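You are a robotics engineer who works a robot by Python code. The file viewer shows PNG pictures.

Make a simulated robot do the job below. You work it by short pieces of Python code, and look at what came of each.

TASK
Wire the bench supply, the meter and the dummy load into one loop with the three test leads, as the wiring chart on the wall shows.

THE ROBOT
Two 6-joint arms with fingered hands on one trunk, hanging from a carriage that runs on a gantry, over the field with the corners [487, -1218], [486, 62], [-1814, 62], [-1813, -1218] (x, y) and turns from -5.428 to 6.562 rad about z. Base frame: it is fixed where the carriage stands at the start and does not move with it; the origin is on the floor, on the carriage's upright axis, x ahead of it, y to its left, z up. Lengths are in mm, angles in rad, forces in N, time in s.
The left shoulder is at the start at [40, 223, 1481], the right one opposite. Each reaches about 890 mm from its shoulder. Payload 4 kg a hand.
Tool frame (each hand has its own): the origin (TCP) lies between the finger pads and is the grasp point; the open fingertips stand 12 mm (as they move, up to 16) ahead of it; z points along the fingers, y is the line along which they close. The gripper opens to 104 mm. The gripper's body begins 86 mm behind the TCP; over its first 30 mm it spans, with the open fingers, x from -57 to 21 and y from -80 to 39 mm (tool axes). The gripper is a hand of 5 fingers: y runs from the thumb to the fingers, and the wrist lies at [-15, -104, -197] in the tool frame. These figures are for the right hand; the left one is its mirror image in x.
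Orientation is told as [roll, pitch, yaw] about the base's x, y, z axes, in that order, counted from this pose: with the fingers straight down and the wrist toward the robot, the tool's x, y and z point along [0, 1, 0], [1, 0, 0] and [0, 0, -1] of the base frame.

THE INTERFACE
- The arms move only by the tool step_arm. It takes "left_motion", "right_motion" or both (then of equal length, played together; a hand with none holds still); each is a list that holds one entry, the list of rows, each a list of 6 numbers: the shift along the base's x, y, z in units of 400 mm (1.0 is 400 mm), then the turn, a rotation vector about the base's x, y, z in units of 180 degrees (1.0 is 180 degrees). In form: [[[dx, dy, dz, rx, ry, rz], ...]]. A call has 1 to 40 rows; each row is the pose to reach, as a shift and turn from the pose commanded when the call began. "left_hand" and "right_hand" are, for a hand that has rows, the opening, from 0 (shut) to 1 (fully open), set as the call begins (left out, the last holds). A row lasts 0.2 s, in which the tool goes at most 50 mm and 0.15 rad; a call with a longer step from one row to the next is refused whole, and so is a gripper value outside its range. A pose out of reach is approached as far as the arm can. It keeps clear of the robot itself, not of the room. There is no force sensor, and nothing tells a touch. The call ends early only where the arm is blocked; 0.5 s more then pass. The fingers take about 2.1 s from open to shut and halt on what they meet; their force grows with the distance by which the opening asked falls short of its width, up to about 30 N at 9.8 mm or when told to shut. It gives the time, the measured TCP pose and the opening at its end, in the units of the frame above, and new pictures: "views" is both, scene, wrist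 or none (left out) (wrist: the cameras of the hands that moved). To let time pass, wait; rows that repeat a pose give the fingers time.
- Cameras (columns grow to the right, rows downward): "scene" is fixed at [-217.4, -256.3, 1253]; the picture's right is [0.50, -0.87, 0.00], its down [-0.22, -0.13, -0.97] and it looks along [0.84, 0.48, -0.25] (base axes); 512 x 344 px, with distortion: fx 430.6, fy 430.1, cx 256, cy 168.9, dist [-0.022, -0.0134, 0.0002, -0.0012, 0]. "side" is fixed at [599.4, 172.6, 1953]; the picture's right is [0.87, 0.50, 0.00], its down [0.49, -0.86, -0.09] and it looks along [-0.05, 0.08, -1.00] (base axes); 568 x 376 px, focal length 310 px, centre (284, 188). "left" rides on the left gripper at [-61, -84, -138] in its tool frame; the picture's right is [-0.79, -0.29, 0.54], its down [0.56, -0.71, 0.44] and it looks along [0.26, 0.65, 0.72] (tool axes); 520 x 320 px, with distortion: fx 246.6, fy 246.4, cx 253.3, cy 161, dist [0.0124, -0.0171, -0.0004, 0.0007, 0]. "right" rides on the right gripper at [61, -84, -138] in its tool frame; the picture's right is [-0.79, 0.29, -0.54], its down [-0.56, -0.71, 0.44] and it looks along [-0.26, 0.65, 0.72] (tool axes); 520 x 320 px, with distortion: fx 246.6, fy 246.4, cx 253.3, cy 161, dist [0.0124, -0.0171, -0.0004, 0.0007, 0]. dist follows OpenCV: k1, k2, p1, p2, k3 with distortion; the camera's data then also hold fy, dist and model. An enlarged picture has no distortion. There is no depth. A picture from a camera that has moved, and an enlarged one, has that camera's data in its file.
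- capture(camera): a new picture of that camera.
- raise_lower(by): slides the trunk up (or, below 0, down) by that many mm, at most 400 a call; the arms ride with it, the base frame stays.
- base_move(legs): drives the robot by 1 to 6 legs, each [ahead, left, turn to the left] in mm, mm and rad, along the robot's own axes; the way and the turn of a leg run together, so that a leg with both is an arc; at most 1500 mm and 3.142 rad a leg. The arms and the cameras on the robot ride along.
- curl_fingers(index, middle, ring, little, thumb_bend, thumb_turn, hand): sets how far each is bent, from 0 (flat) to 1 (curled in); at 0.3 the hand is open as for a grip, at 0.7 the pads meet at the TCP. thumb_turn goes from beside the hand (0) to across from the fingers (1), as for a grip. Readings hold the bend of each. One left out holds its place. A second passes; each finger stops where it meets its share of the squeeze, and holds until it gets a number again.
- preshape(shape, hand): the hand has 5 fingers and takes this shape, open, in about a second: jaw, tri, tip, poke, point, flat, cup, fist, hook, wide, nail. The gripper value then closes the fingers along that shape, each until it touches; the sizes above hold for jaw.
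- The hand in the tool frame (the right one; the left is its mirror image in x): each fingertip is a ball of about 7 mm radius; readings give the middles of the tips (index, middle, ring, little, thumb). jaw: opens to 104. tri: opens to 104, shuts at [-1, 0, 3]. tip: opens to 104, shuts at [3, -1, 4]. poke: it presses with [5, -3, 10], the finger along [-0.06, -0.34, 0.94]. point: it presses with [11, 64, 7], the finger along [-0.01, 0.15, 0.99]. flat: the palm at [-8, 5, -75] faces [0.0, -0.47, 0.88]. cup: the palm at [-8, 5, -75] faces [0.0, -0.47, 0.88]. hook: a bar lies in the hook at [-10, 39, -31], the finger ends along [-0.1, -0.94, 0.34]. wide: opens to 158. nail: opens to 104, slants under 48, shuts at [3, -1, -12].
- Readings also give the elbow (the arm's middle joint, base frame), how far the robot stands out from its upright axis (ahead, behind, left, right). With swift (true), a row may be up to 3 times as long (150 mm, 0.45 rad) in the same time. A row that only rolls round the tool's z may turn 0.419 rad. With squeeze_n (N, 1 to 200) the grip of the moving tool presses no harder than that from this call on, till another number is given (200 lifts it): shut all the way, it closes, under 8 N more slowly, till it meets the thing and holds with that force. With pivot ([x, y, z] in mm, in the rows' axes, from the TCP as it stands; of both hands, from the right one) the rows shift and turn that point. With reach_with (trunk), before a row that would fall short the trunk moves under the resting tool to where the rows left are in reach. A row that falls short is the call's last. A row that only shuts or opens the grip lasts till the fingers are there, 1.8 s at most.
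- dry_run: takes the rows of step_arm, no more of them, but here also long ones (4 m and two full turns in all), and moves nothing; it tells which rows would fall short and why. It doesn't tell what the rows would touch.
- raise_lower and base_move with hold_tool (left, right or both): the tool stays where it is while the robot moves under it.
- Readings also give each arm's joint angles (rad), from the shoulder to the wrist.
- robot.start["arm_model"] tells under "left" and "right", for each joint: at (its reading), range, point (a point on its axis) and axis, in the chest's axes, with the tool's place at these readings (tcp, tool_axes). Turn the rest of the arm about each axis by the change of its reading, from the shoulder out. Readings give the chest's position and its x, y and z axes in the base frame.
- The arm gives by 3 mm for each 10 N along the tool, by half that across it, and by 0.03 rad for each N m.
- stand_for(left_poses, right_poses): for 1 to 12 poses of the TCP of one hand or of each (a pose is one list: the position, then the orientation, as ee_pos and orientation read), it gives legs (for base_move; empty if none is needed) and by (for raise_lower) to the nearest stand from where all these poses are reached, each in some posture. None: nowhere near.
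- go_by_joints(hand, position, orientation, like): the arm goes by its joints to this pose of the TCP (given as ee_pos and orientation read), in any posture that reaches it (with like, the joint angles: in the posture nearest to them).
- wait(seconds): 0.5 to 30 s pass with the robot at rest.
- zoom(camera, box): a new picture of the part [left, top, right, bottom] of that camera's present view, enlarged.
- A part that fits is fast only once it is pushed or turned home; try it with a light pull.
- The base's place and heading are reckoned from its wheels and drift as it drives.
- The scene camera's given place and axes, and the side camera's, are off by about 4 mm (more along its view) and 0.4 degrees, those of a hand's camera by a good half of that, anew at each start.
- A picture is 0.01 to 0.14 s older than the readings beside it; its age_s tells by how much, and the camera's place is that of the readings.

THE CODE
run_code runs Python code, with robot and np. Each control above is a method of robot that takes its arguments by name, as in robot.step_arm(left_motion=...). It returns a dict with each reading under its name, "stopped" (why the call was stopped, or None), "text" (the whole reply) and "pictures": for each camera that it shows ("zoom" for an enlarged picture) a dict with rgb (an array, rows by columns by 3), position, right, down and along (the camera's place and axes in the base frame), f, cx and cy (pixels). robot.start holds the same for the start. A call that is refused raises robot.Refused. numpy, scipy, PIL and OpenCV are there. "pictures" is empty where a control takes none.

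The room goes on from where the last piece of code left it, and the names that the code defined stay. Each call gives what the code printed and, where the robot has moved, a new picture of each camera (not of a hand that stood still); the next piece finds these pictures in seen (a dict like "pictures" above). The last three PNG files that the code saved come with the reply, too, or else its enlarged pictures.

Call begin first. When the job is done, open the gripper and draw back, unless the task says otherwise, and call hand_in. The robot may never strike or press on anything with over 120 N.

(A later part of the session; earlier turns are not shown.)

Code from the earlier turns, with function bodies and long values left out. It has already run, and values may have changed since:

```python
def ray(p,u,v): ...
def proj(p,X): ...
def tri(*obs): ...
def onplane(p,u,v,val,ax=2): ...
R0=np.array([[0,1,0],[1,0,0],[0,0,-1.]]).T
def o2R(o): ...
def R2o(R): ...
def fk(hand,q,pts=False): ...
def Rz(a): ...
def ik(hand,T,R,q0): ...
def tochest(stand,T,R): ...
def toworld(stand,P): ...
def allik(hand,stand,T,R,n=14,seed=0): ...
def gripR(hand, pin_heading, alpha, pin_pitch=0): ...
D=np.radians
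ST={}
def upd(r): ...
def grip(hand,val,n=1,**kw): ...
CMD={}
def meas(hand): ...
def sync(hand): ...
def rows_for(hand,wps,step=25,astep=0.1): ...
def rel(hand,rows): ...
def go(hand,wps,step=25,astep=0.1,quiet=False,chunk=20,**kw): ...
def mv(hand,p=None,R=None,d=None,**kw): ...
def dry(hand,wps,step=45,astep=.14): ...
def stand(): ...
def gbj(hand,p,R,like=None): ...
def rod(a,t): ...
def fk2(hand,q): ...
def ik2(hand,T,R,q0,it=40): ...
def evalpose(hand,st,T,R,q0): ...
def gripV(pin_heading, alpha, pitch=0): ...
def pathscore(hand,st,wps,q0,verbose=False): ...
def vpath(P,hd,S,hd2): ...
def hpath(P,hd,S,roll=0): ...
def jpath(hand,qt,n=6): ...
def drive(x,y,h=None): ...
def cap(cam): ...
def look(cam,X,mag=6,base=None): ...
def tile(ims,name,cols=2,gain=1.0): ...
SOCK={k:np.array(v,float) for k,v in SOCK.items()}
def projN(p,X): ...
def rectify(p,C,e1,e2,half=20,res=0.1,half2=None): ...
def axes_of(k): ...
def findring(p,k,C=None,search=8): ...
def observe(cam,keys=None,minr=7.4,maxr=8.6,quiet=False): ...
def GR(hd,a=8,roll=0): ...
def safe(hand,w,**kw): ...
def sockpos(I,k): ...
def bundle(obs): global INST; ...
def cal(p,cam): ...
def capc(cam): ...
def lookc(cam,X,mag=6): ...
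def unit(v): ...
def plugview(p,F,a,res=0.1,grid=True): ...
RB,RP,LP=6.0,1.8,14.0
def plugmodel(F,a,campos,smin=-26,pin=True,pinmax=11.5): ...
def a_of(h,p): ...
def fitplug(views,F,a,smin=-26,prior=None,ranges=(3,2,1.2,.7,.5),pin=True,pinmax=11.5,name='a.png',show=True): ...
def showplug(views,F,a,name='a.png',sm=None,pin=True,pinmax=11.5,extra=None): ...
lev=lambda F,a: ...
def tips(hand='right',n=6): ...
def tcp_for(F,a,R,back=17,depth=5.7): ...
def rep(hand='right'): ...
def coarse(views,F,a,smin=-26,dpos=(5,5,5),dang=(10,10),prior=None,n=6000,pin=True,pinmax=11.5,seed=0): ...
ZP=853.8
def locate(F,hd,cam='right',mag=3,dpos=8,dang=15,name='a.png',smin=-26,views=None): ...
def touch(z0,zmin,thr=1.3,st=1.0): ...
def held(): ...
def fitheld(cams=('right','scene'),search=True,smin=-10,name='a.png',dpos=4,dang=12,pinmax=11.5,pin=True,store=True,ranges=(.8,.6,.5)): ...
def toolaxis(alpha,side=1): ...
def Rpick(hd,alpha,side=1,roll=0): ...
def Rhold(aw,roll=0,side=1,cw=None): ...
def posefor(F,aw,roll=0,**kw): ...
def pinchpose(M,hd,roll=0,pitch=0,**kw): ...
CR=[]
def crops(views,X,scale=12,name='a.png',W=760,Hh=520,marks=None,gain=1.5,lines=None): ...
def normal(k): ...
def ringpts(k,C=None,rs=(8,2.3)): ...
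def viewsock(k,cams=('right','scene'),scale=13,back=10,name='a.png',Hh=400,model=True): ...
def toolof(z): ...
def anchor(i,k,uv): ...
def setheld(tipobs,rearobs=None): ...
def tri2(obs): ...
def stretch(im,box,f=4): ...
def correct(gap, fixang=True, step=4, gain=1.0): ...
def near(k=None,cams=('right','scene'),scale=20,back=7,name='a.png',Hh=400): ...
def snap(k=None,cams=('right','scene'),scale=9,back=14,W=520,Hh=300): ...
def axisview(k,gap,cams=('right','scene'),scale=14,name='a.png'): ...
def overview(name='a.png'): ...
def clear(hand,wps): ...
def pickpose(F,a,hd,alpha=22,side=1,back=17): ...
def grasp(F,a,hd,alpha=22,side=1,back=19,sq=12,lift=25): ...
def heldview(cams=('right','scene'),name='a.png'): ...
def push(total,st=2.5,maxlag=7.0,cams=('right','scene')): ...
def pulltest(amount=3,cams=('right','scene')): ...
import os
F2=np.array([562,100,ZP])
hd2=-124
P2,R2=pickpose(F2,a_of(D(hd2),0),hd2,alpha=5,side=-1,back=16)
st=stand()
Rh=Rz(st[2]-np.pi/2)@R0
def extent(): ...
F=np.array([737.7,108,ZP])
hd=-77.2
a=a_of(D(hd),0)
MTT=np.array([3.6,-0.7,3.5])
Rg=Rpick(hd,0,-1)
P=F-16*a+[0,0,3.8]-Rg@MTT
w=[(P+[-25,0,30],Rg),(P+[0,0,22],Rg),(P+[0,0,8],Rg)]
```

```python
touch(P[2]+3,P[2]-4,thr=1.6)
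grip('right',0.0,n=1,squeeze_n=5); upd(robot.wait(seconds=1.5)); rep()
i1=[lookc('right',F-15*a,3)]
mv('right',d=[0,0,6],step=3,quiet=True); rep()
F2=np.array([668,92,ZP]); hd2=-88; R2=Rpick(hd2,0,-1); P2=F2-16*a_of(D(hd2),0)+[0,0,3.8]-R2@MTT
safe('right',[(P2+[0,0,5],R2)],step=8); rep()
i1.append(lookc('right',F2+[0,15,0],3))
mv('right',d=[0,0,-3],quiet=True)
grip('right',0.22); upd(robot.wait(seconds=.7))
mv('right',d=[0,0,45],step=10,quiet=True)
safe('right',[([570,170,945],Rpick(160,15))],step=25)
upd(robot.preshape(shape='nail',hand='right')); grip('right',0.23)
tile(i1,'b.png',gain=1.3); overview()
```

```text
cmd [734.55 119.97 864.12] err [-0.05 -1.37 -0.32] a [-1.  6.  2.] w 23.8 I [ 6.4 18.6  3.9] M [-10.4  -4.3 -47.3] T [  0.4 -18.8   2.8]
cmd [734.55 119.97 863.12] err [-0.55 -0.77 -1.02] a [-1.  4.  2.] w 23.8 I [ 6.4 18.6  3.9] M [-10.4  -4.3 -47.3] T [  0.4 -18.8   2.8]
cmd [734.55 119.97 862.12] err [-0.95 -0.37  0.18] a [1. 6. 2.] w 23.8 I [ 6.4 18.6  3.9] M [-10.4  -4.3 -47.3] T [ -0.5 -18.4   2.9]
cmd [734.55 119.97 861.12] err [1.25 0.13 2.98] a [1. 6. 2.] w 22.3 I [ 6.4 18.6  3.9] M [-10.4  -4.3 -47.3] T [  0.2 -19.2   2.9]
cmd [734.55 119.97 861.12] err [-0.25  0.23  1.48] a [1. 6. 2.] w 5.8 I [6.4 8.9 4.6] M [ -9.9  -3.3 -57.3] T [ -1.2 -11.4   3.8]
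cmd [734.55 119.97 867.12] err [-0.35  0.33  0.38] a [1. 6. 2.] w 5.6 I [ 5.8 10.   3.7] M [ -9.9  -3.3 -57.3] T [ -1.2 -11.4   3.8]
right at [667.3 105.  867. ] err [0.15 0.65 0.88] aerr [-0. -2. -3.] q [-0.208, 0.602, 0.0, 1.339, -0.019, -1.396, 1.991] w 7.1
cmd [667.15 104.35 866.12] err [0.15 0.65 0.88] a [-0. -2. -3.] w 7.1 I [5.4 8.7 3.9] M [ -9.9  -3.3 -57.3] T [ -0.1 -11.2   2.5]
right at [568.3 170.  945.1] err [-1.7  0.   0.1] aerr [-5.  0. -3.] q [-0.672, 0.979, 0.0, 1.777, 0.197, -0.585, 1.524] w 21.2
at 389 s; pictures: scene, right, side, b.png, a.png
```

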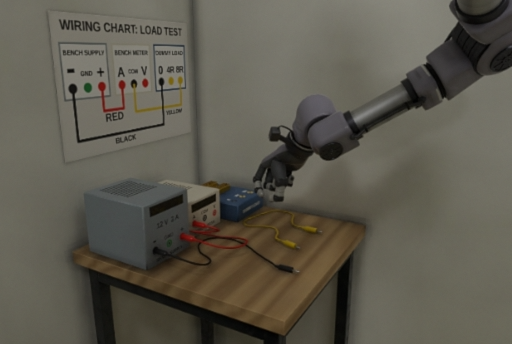

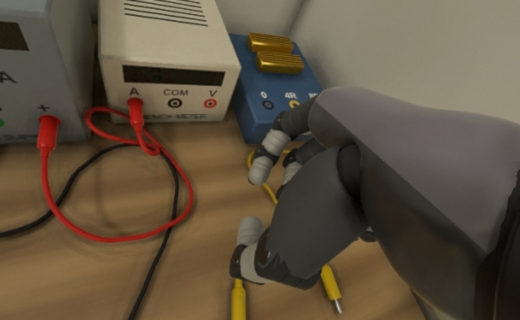

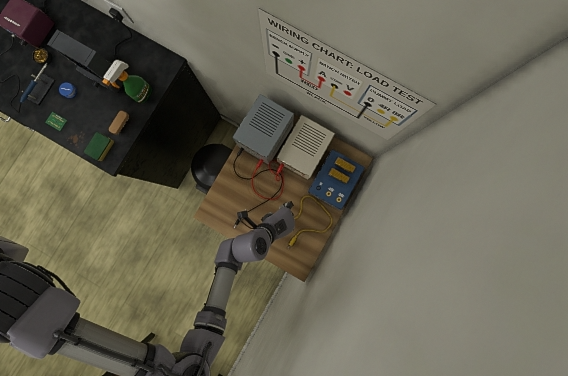

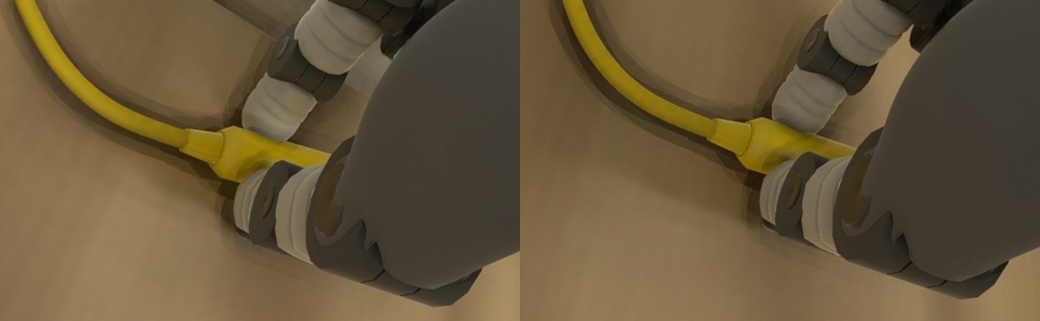

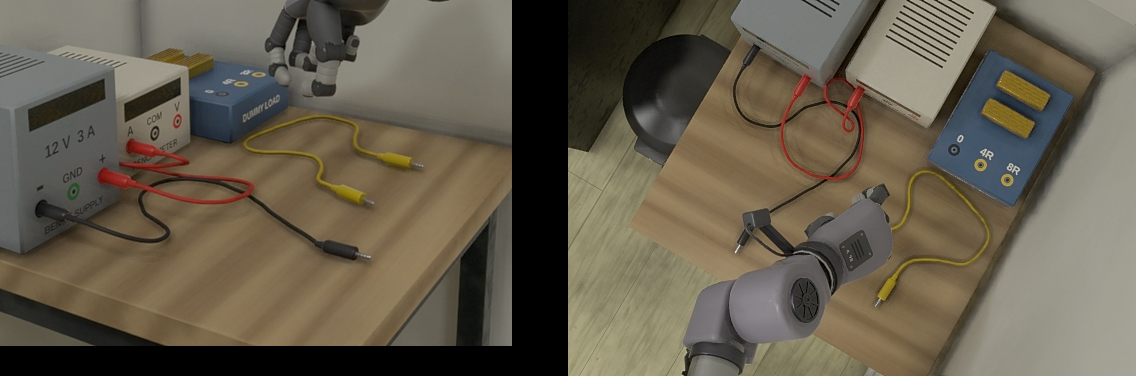

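```python
F,a,hd=locate([564,98,ZP],-112,cam='scene',mag=6,dpos=12,dang=20,name='a.png')
F=F+[-3,-1,0]
P,Rg=pickpose(F,a,hd,back=18.5)
w=[([570,140,925],Rpick(205,22)),(P+[0,0,45],Rg),(P+[0,0,18],Rg)]
clear('right',w+[(P,Rg)]); safe('right',w,step=15)
F,a,hd=locate(F,hd,smin=-14,name='b.png',dpos=6,dang=8)
```

```text
F [567.95 100.25 853.8 ] head -103.4 pitch 0.0 tip [564.71  86.63 853.81] inl 0.64
wall 46 margin 0.19 q [ 0.24  0.73  0.    0.69  1.37 -1.5  -1.55] wrist [ 687.  148. 1030.] hous [ 639.  191. 1068.] elbow [ 502.  -49. 1207.] cam [ 626.   76. 1001.]
right at [568.7 117.  861.2] err [ 1.19  0.38 -0.55] aerr [ 1.  5. -2.] q [0.152, 0.768, 0.0, 0.843, 1.433, -1.501, -1.464] w 23.9
F [564.74  99.26 853.8 ] head -106.6 pitch -0.0 tip [560.73  85.85 853.8 ] inl 0.9
at 393 s; pictures: scene, right, side, a.png, b.png
```

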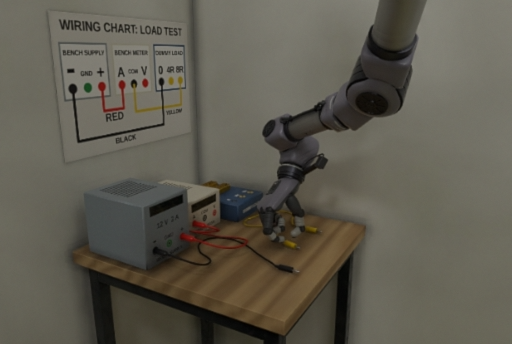

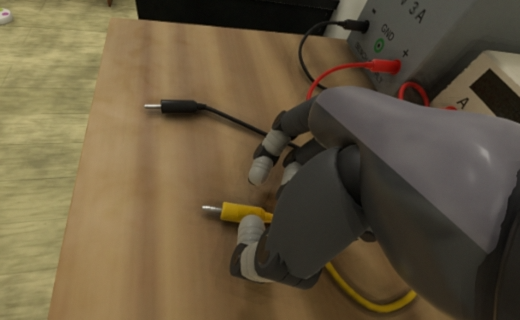

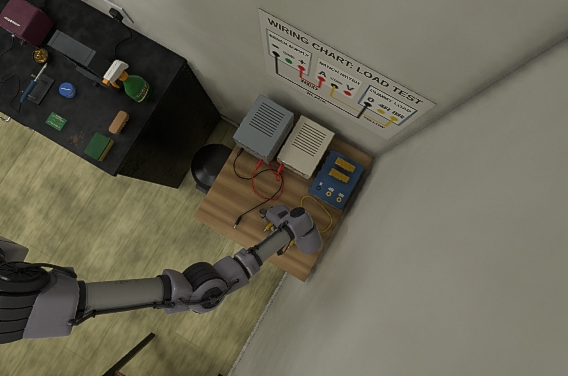

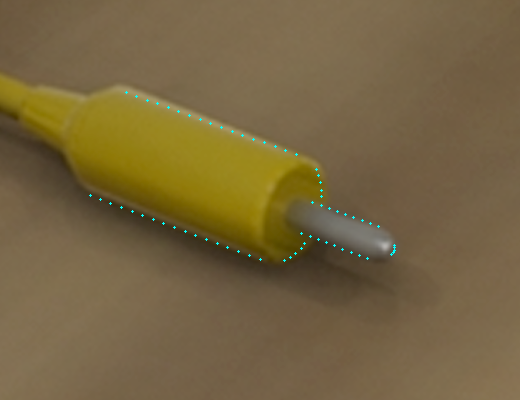

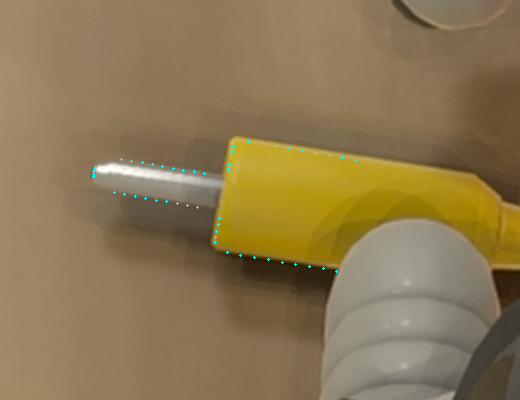

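```python
grasp(F,a,hd,back=18.5,sq=13)
K='COM'
w=[pinchpose([568,120,905],-110),pinchpose([560,140,915],-150),pinchpose([555,165,918],-205,10)]
clear('right',w); safe('right',w,step=15,astep=.08,quiet=True); rep()
i1=[lookc('scene',[580,190,880],2.8),lookc('side',[590,190,880],3)]
w=[pinchpose([550,200,912],-240,20),pinchpose([545,245,897],-269.8,28)]
clear('right',w); safe('right',w,step=15,astep=.08); upd(robot.wait(seconds=1)); rep()
tile(i1+[lookc('scene',[580,190,880],2.8),lookc('side',[590,190,880],3)],'b.png',gain=1.3)
heldview()
```

```text
cmd [568.29 116.45 846.76] err [-0.59  0.25 -1.06] a [ 0.  1. -4.] w 23.9 I [  7.9  17.5 -11.1] M [ -9.8  -4.3 -46.1] T [  0.2 -18.8 -12.9]
cmd [568.29 116.45 845.76] err [-0.49  0.15 -0.06] a [ 2. -1. -3.] w 23.9 I [  7.9  17.5 -11.1] M [ -9.8  -4.3 -46.1] T [  0.2 -18.8 -12.9]
cmd [568.29 116.45 844.76] err [-0.19 -0.15  1.14] a [ 3.  1. -2.] w 23.9 I [  7.9  17.5 -11.1] M [ -9.8  -4.3 -46.1] T [  0.2 -18.8 -12.9]
cmd [568.29 116.45 843.76] err [0.01 0.05 1.64] a [ 3. -1. -4.] w 23.9 I [  7.9  17.5 -11.1] M [ -9.8  -4.3 -46.1] T [  0.7 -19.9 -13.6]
cmd [568.29 116.45 843.76] err [0.11 0.35 1.74] a [ 3. -1. -4.] w 8.2 I [  7.1   9.2 -12.2] M [ -9.6  -3.2 -53.1] T [  1.1 -14.1 -14. ]
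cmd [568.29 116.45 843.76] err [0.51 0.15 2.04] a [ 3. -1. -4.] w 6.1 I [  6.7   7.2 -11.9] M [ -9.8  -2.4 -58.3] T [ -0.1 -11.8 -12.5]
cmd [568.29 116.45 868.76] err [-1.09  0.65 -0.66] a [ 3. -1. -4.] w 6.2 I [  7.6   8.  -12.5] M [ -9.8  -2.4 -58.3] T [  1.3 -13.2 -12.8]
wall 48 margin 0.59 q [-0.53  0.88  0.    1.7   0.55 -0.69  1.26] wrist [ 576.   72. 1110.] hous [ 508.   47. 1092.] elbow [ 558. -217. 1245.] cam [ 515.  141. 1074.]
cmd [555.31 164.51 907.46] err [-0.31  0.29 -1.26] a [-2. -3. -5.] w 5.3 I [  6.5   8.8 -11.3] M [ -9.8  -2.4 -58.3] T [  1.3 -13.2 -12.8]
wall 159 margin 0.68 q [-0.03  0.57  0.    1.44  0.41 -1.31  2.09] wrist [ 533.  187. 1103.] hous [ 459.  182. 1091.] elbow [ 468. -121. 1160.] cam [ 556.  271. 1057.]
right at [540.6 245.8 888.5] err [-0.85  1.3   1.43] aerr [ 1. -3. -1.] q [-0.024, 0.569, 0.0, 1.438, 0.405, -1.311, 2.093] w 6.0
cmd [541.45 244.5  887.07] err [-0.85  0.8   1.23] a [ 1. -3. -1.] w 6.0 I [  7.3   7.7 -11.6] M [ -9.8  -2.4 -58.3] T [  1.3 -13.2 -12.8]
at 414 s; pictures: scene, right, side, b.png, a.png
```

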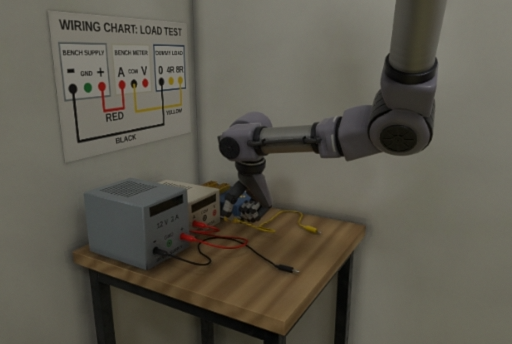

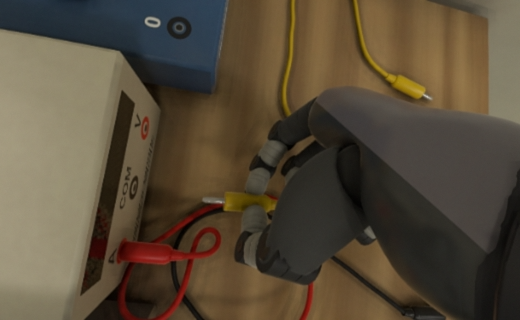

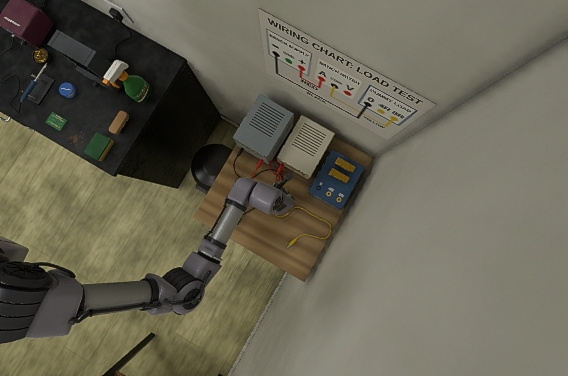

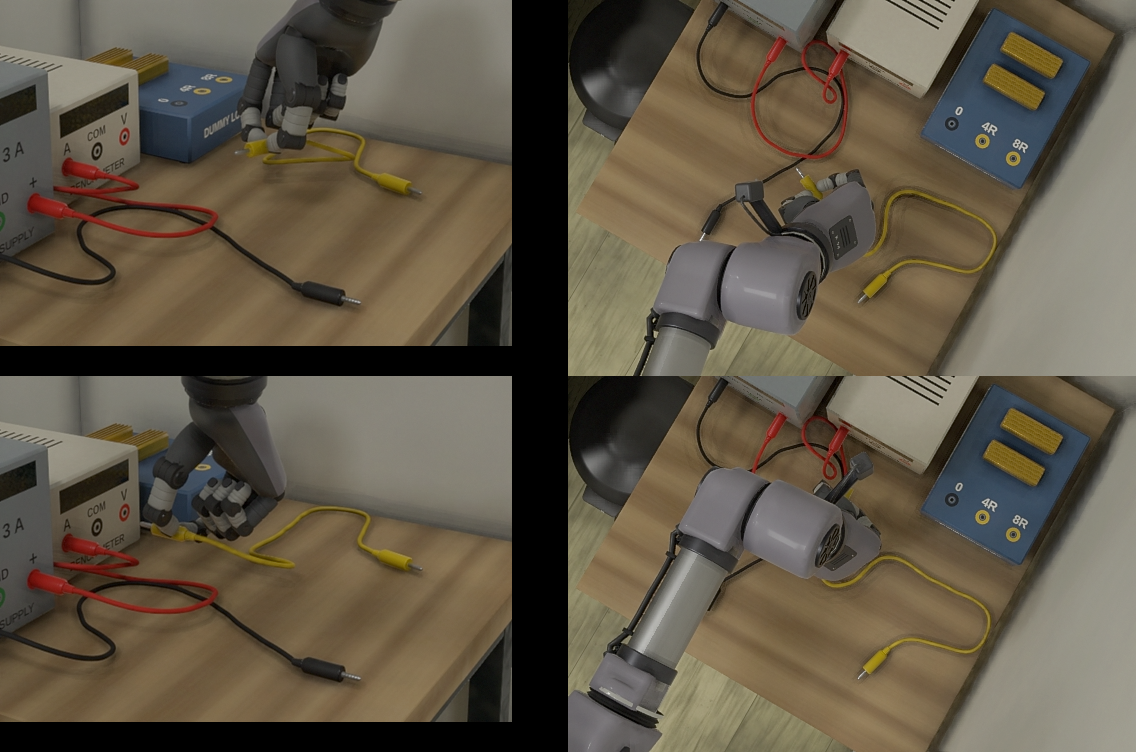

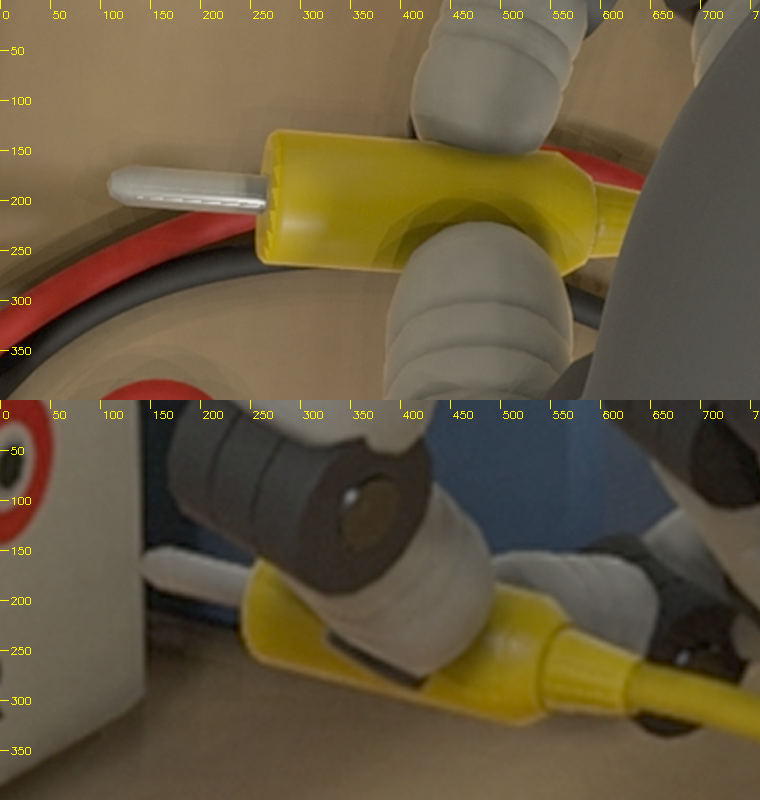

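```python
F,a=setheld([(107,185),(144,162)],[(592,219),(566,267)])
n=normal(K); ROLL=28
pp,RR=posefor(SOCK[K]-(LP+7)*n,n,ROLL)
safe('right',[(pp+[0,-15,2],RR),(pp,RR)],step=8); upd(robot.wait(seconds=1)); rep()
near(scale=12,back=20)
```

```text
rear [544.62 232.49 895.64] [0.14, 0.57] len 44.8
tip [542.32 277.2  897.83] [0.07, 0.26] head 92.9 pitch 2.8 [19.34 -7.59 -1.86] [ 0.88 -0.33  0.35]
gap 45.27 lateral [-1.73 -0.01 12.6 ]
right at [540.6 282.4 877.3] err [ 0.21 -0.23  0.26] aerr [-3.  1.  0.] q [0.182, 0.489, 0.0, 1.201, 0.328, -1.344, 2.033] w 6.0
cmd [540.39 282.63 877.04] err [ 0.21 -0.33  0.86] a [-4.  0. -0.] w 6.0 I [  7.3   7.7 -11.6] M [ -9.8  -2.4 -58.3] T [  1.3 -13.2 -12.8]
model centre [134.05 182.29]
model centre [185.34 156.9 ]
at 417 s; pictures: scene, right, side, a.png
```

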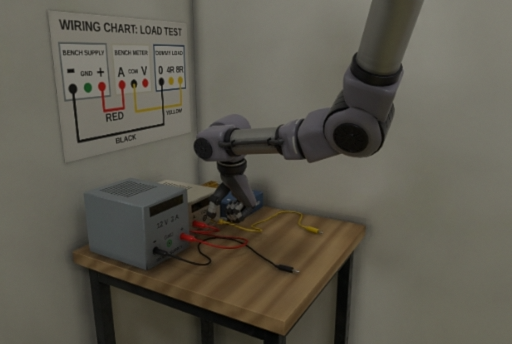

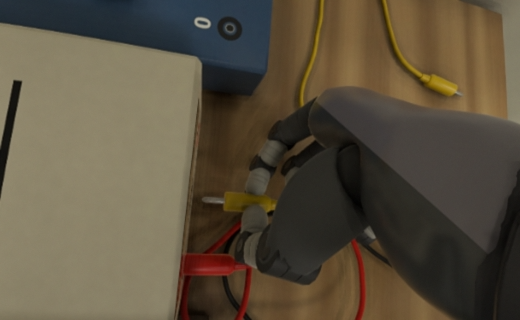

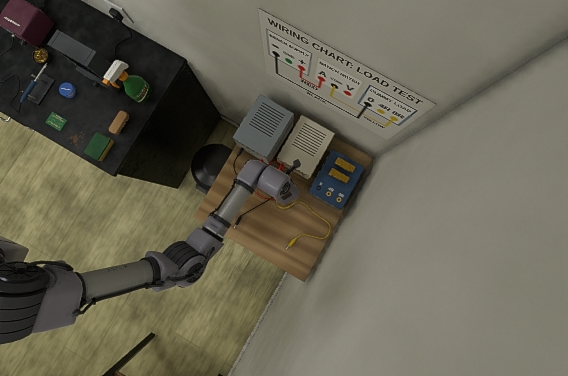

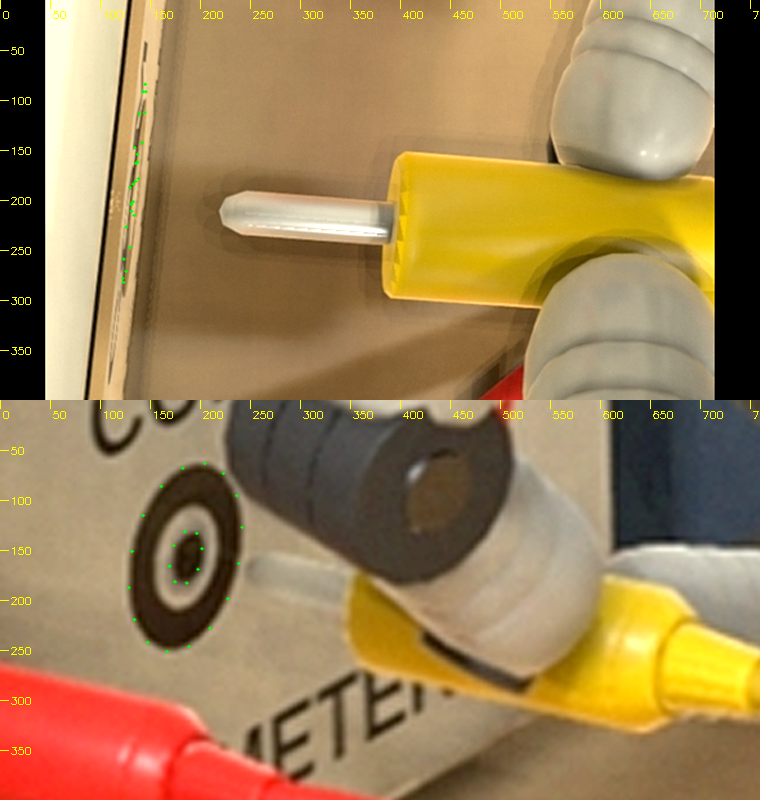

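```python
tile([stretch(CR[0]['rgb'],(90,60,290,330),3),stretch(CR[1]['rgb'],(120,50,380,270),3)],'a.png')
```

```text
at 417 s; pictures: a.png
```

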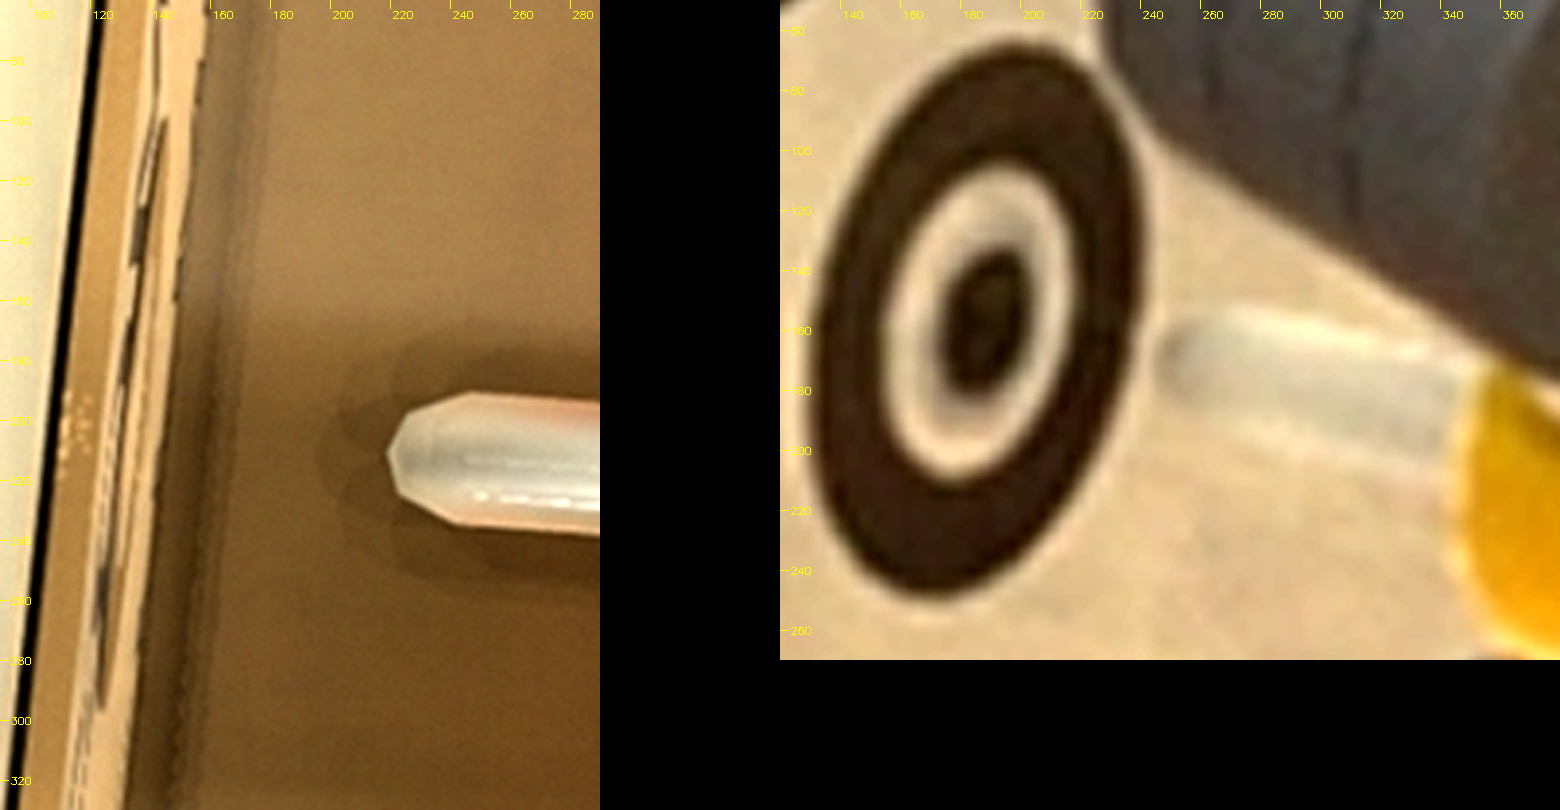

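```python
anchor(0,K,(133.8,198)); anchor(1,K,(185.3,157))
F,a=setheld([(219,211),(247,168)],[(752,254),(683,268)])
correct(1.5)
near()
```

```text
anchor 0 [-0.25 15.71]
anchor 1 [-0.04  0.1 ]
rear [543.03 270.51 885.98] [0.18, 0.71] len 45.1
tip [543.39 315.62 885.71] [0.01, 0.04] head 89.5 pitch -0.3 [20.02 -6.61 -2.36] [ 0.88 -0.32  0.35]
gap 6.85 lateral [-0.53 -0.    0.48]
shift [ 0.51  5.36 -0.48] turn [0.35 0.   0.65]
cmd [541.27 287.98 876.36] err [ 0.33  0.12 -0.06] a [-2.  5.  5.] w 6.0 I [  7.3   7.7 -11.6] M [ -9.8  -2.4 -58.3] T [  1.3 -13.2 -12.8]
model centre [237.48 188.27]
model centre [266.45 174.86]
at 418 s; pictures: scene, right, side, a.png
```

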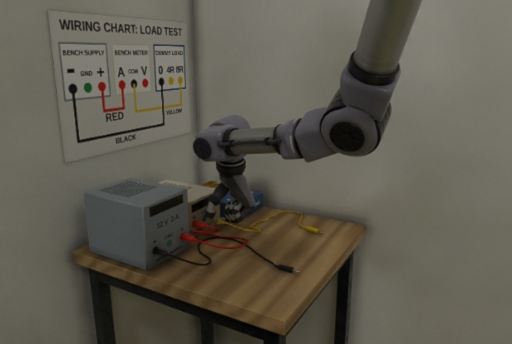

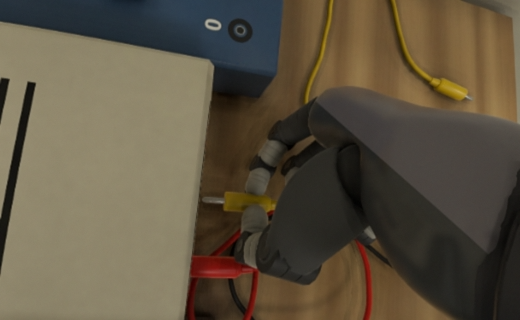

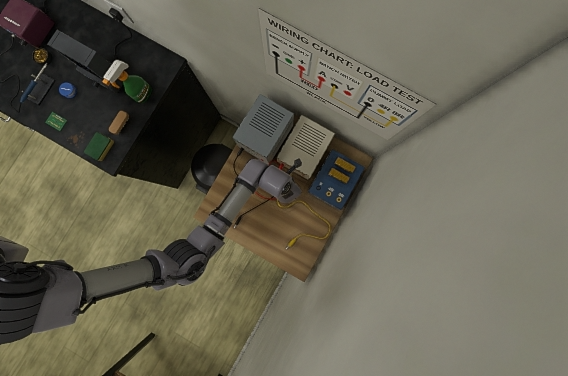

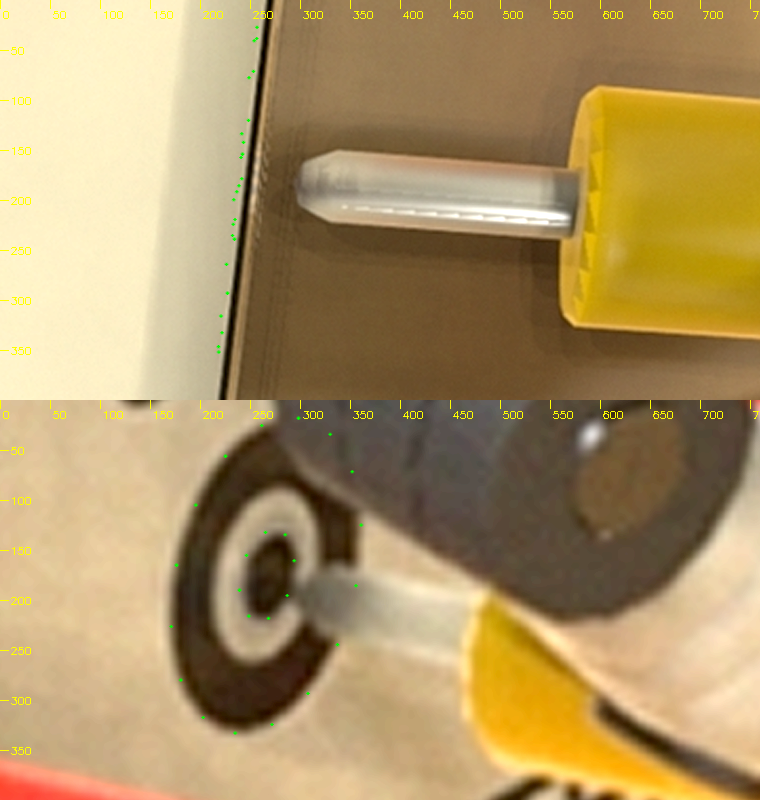

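```python
mv('right',d=[.3,1.2,.6],quiet=True); upd(robot.wait(seconds=.5)); rep(); near(name='b.png')
mv('right',d=n*4,quiet=True,step=1); upd(robot.wait(seconds=.5)); rep()
near()
```

```text
cmd [541.57 289.18 876.96] err [ 1.23 -0.98 -0.16] a [-2.  5.  5.] w 6.0 I [  7.3   7.7 -11.6] M [ -9.8  -2.4 -58.3] T [  1.3 -13.2 -12.8]
model centre [237.87 188.37]
model centre [266.45 174.86]
cmd [541.56 293.18 876.96] err [ 1.14 -0.18 -1.36] a [-1.  3.  3.] w 6.0 I [  7.3   7.7 -11.6] M [ -9.8  -2.4 -58.3] T [  0.1 -12.9 -13. ]
model centre [238.35 188.27]
model centre [266.45 174.86]
at 421 s; pictures: scene, right, side, b.png, a.png
```

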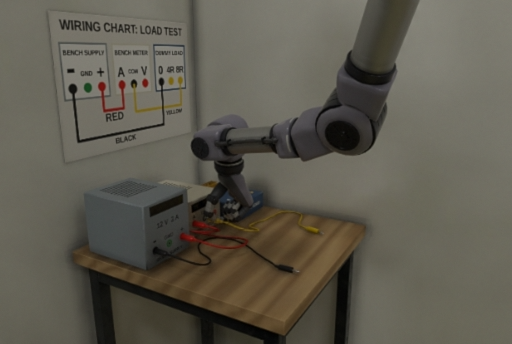

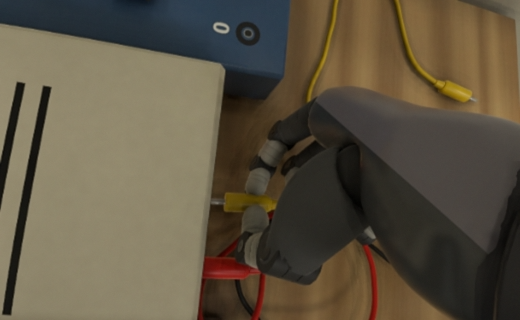

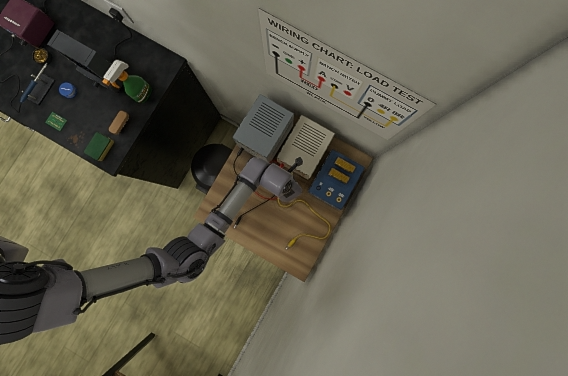

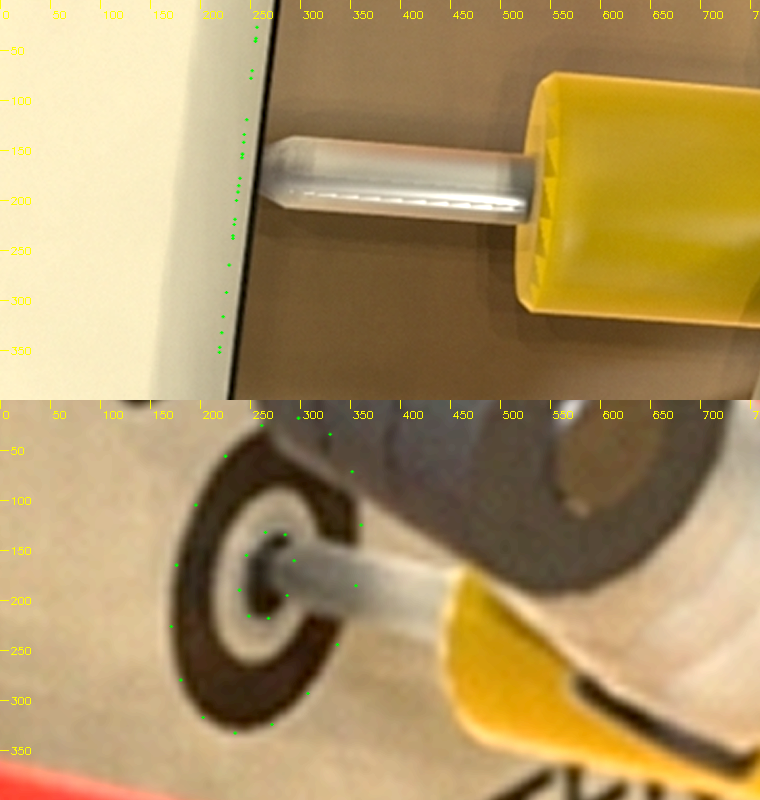

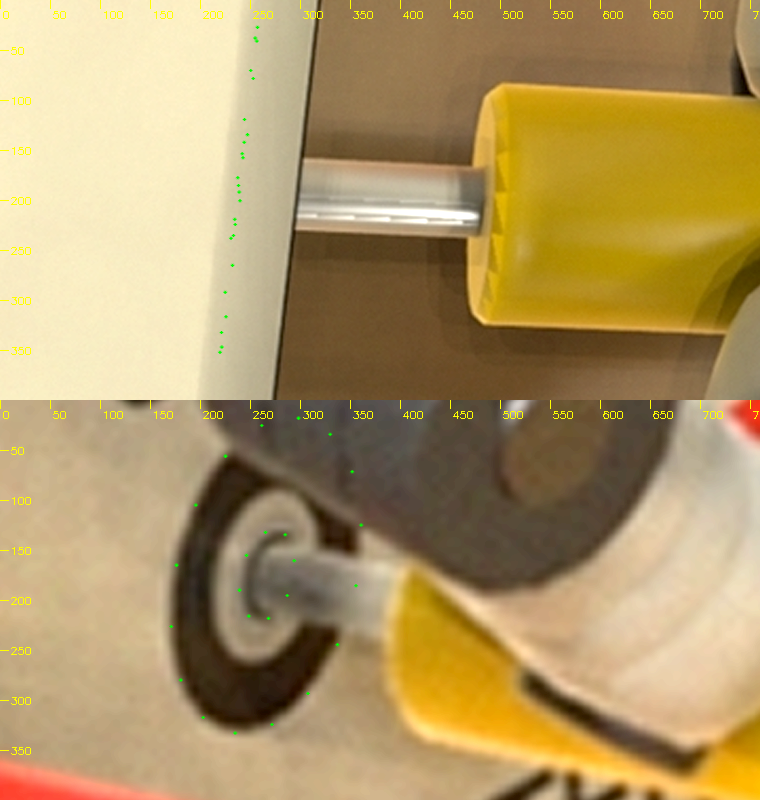

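```python
mv('right',d=[-1.3,0,.3],quiet=True)
push(7.5)
grip('right',0.0,n=1,squeeze_n=16); upd(robot.wait(seconds=1))
mv('right',d=[-.8,0,1.2],quiet=True)
push(10,maxlag=6.8)
axisview(K,0,name='b.png',scale=11); os.remove('t.png')
```

```text
pushed 2.5 moved 2.3 err [-0.55 -1.48 -1.06] w 5.7 I [7.3, 7.7, -11.6] T [-0.5, -11.9, -13.2]
pushed 5.0 moved 3.9 err [-0.94 -2.38 -1.66] w 5.7 I [7.3, 7.7, -11.6] T [-0.5, -11.9, -13.2]
pushed 7.5 moved 5.9 err [ 0.56 -2.88 -0.26] w 5.7 I [7.3, 7.7, -11.6] T [-0.5, -11.9, -13.2]
pushed 2.5 moved 0.7 err [ 0.97 -4.98 -1.76] w 5.7 I [7.3, 7.7, -11.6] T [-0.5, -11.9, -13.2]
pushed 5.0 moved 2.2 err [ 0.28 -5.98 -1.06] w 5.8 I [7.3, 7.7, -11.6] T [0.0, -11.9, -14.1]
pushed 7.5 moved 4.8 err [ 0.79 -5.88 -2.26] w 5.8 I [6.6, 8.0, -13.1] T [-0.9, -10.9, -14.4]
pushed 10.0 moved 9.7 err [-0.7  -3.48 -2.66] w 5.8 I [6.6, 8.0, -13.1] T [0.1, -12.0, -14.8]
at 432 s; pictures: scene, right, side, a.png, b.png
```

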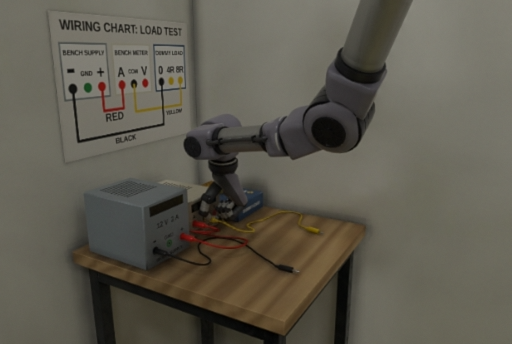

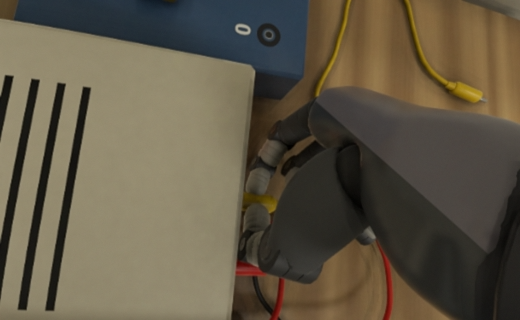

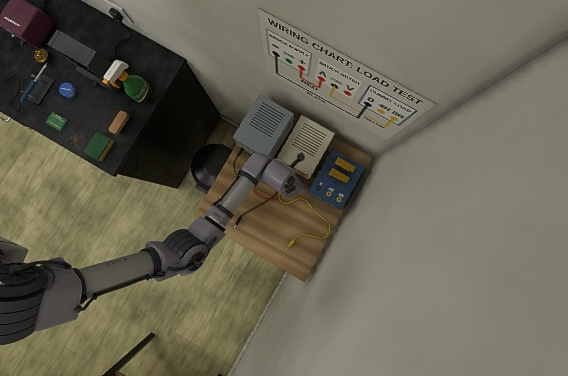

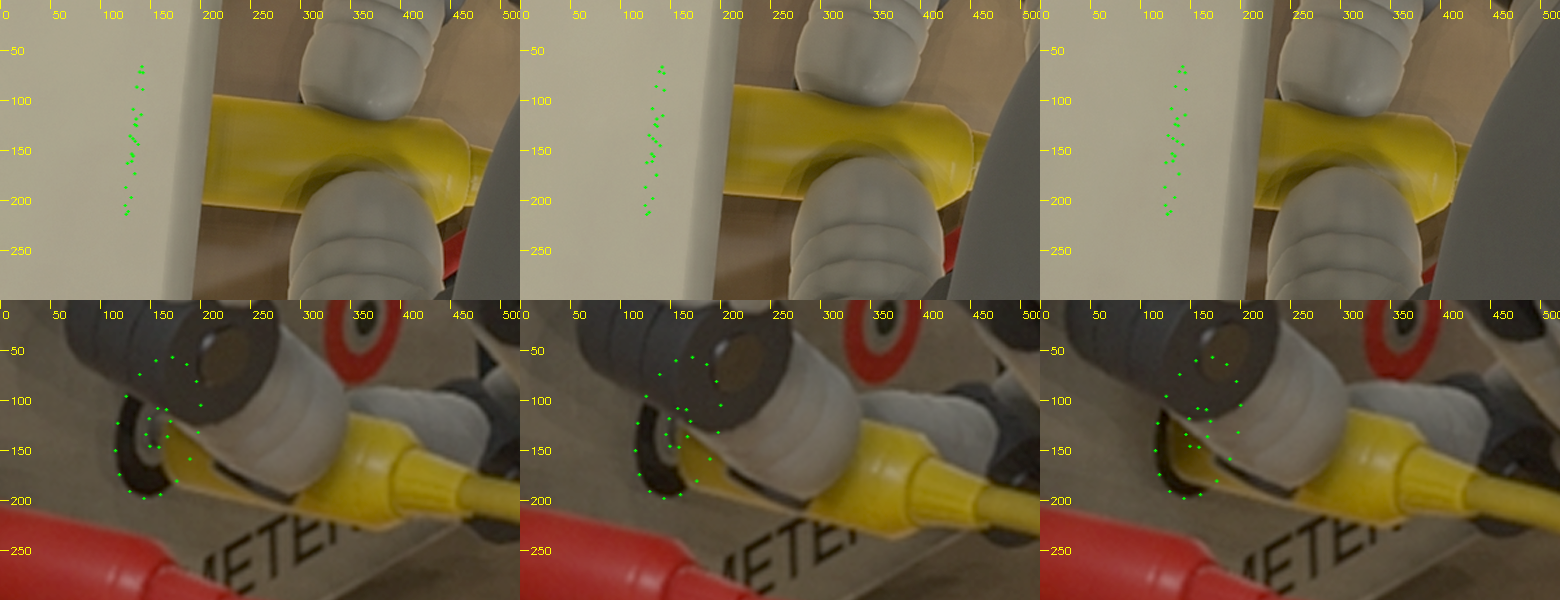

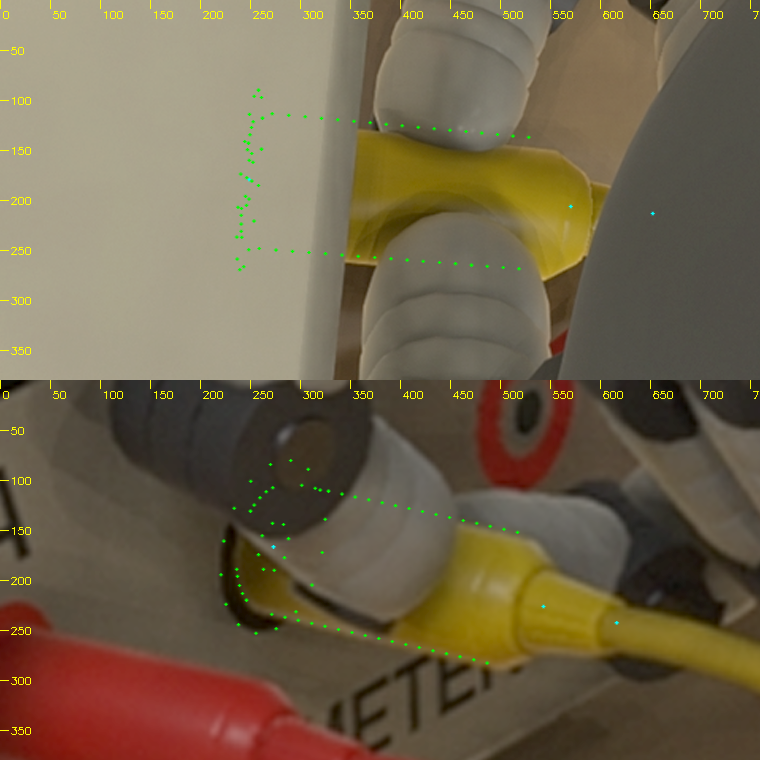

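```python
push(2.5,maxlag=7)
pulltest()
grip('right',0.21); upd(robot.wait(seconds=.5)); rep()
p0=CMD['right'][0]
go('right',[(p0+[2,-5,6],None),(p0+[12,-14,32],None),(p0+[15,-50,80],None)],step=10,quiet=True)
safe('right',[([560,190,970],Rpick(150,15))],step=25)
overview()
axisview('COM',0,name='b.png',scale=11); os.remove('t.png')
```

```text
pushed 2.5 moved 0.1 err [-0.59 -5.88 -2.66] w 5.8 I [6.6, 8.0, -13.1] T [0.1, -12.0, -14.8]
cmd [539.26 307.3  877.79] err [ 0.14 -1.8   0.31] a [-3.  3.  3.] w 5.7 I [  7.3   7.9 -11.6] M [ -9.8  -2.4 -58.3] T [  1.6 -11.6 -13.2]
cmd [539.27 304.3  877.79] err [ 0.63  1.1  -1.39] a [0. 5. 3.] w 5.1 I [  7.3   7.9 -11.6] M [ -9.8  -2.4 -58.3] T [  1.6 -11.6 -13.2]
cmd [539.25 311.3  877.79] err [-0.15 -5.5  -1.99] a [-4.  4.  1.] w 5.6 I [  7.3   7.9 -11.6] M [ -9.8  -2.4 -58.3] T [  1.6 -11.6 -13.2]
cmd [539.26 306.8  877.79] err [-1.06  1.3  -0.49] a [-2.  3.  3.] w 23.3 I [  8.1  17.7 -12.2] M [ -9.8  -4.2 -47.3] T [  1.  -19.3 -12.6]
right at [560.2 190.1 970.2] err [0.2 0.1 0.2] aerr [-2.  0.  2.] q [-0.593, 0.953, 0.0, 1.862, 0.175, -0.817, 1.641] w 23.3
at 446 s; pictures: scene, right, side, c.png, a.png, b.png
```

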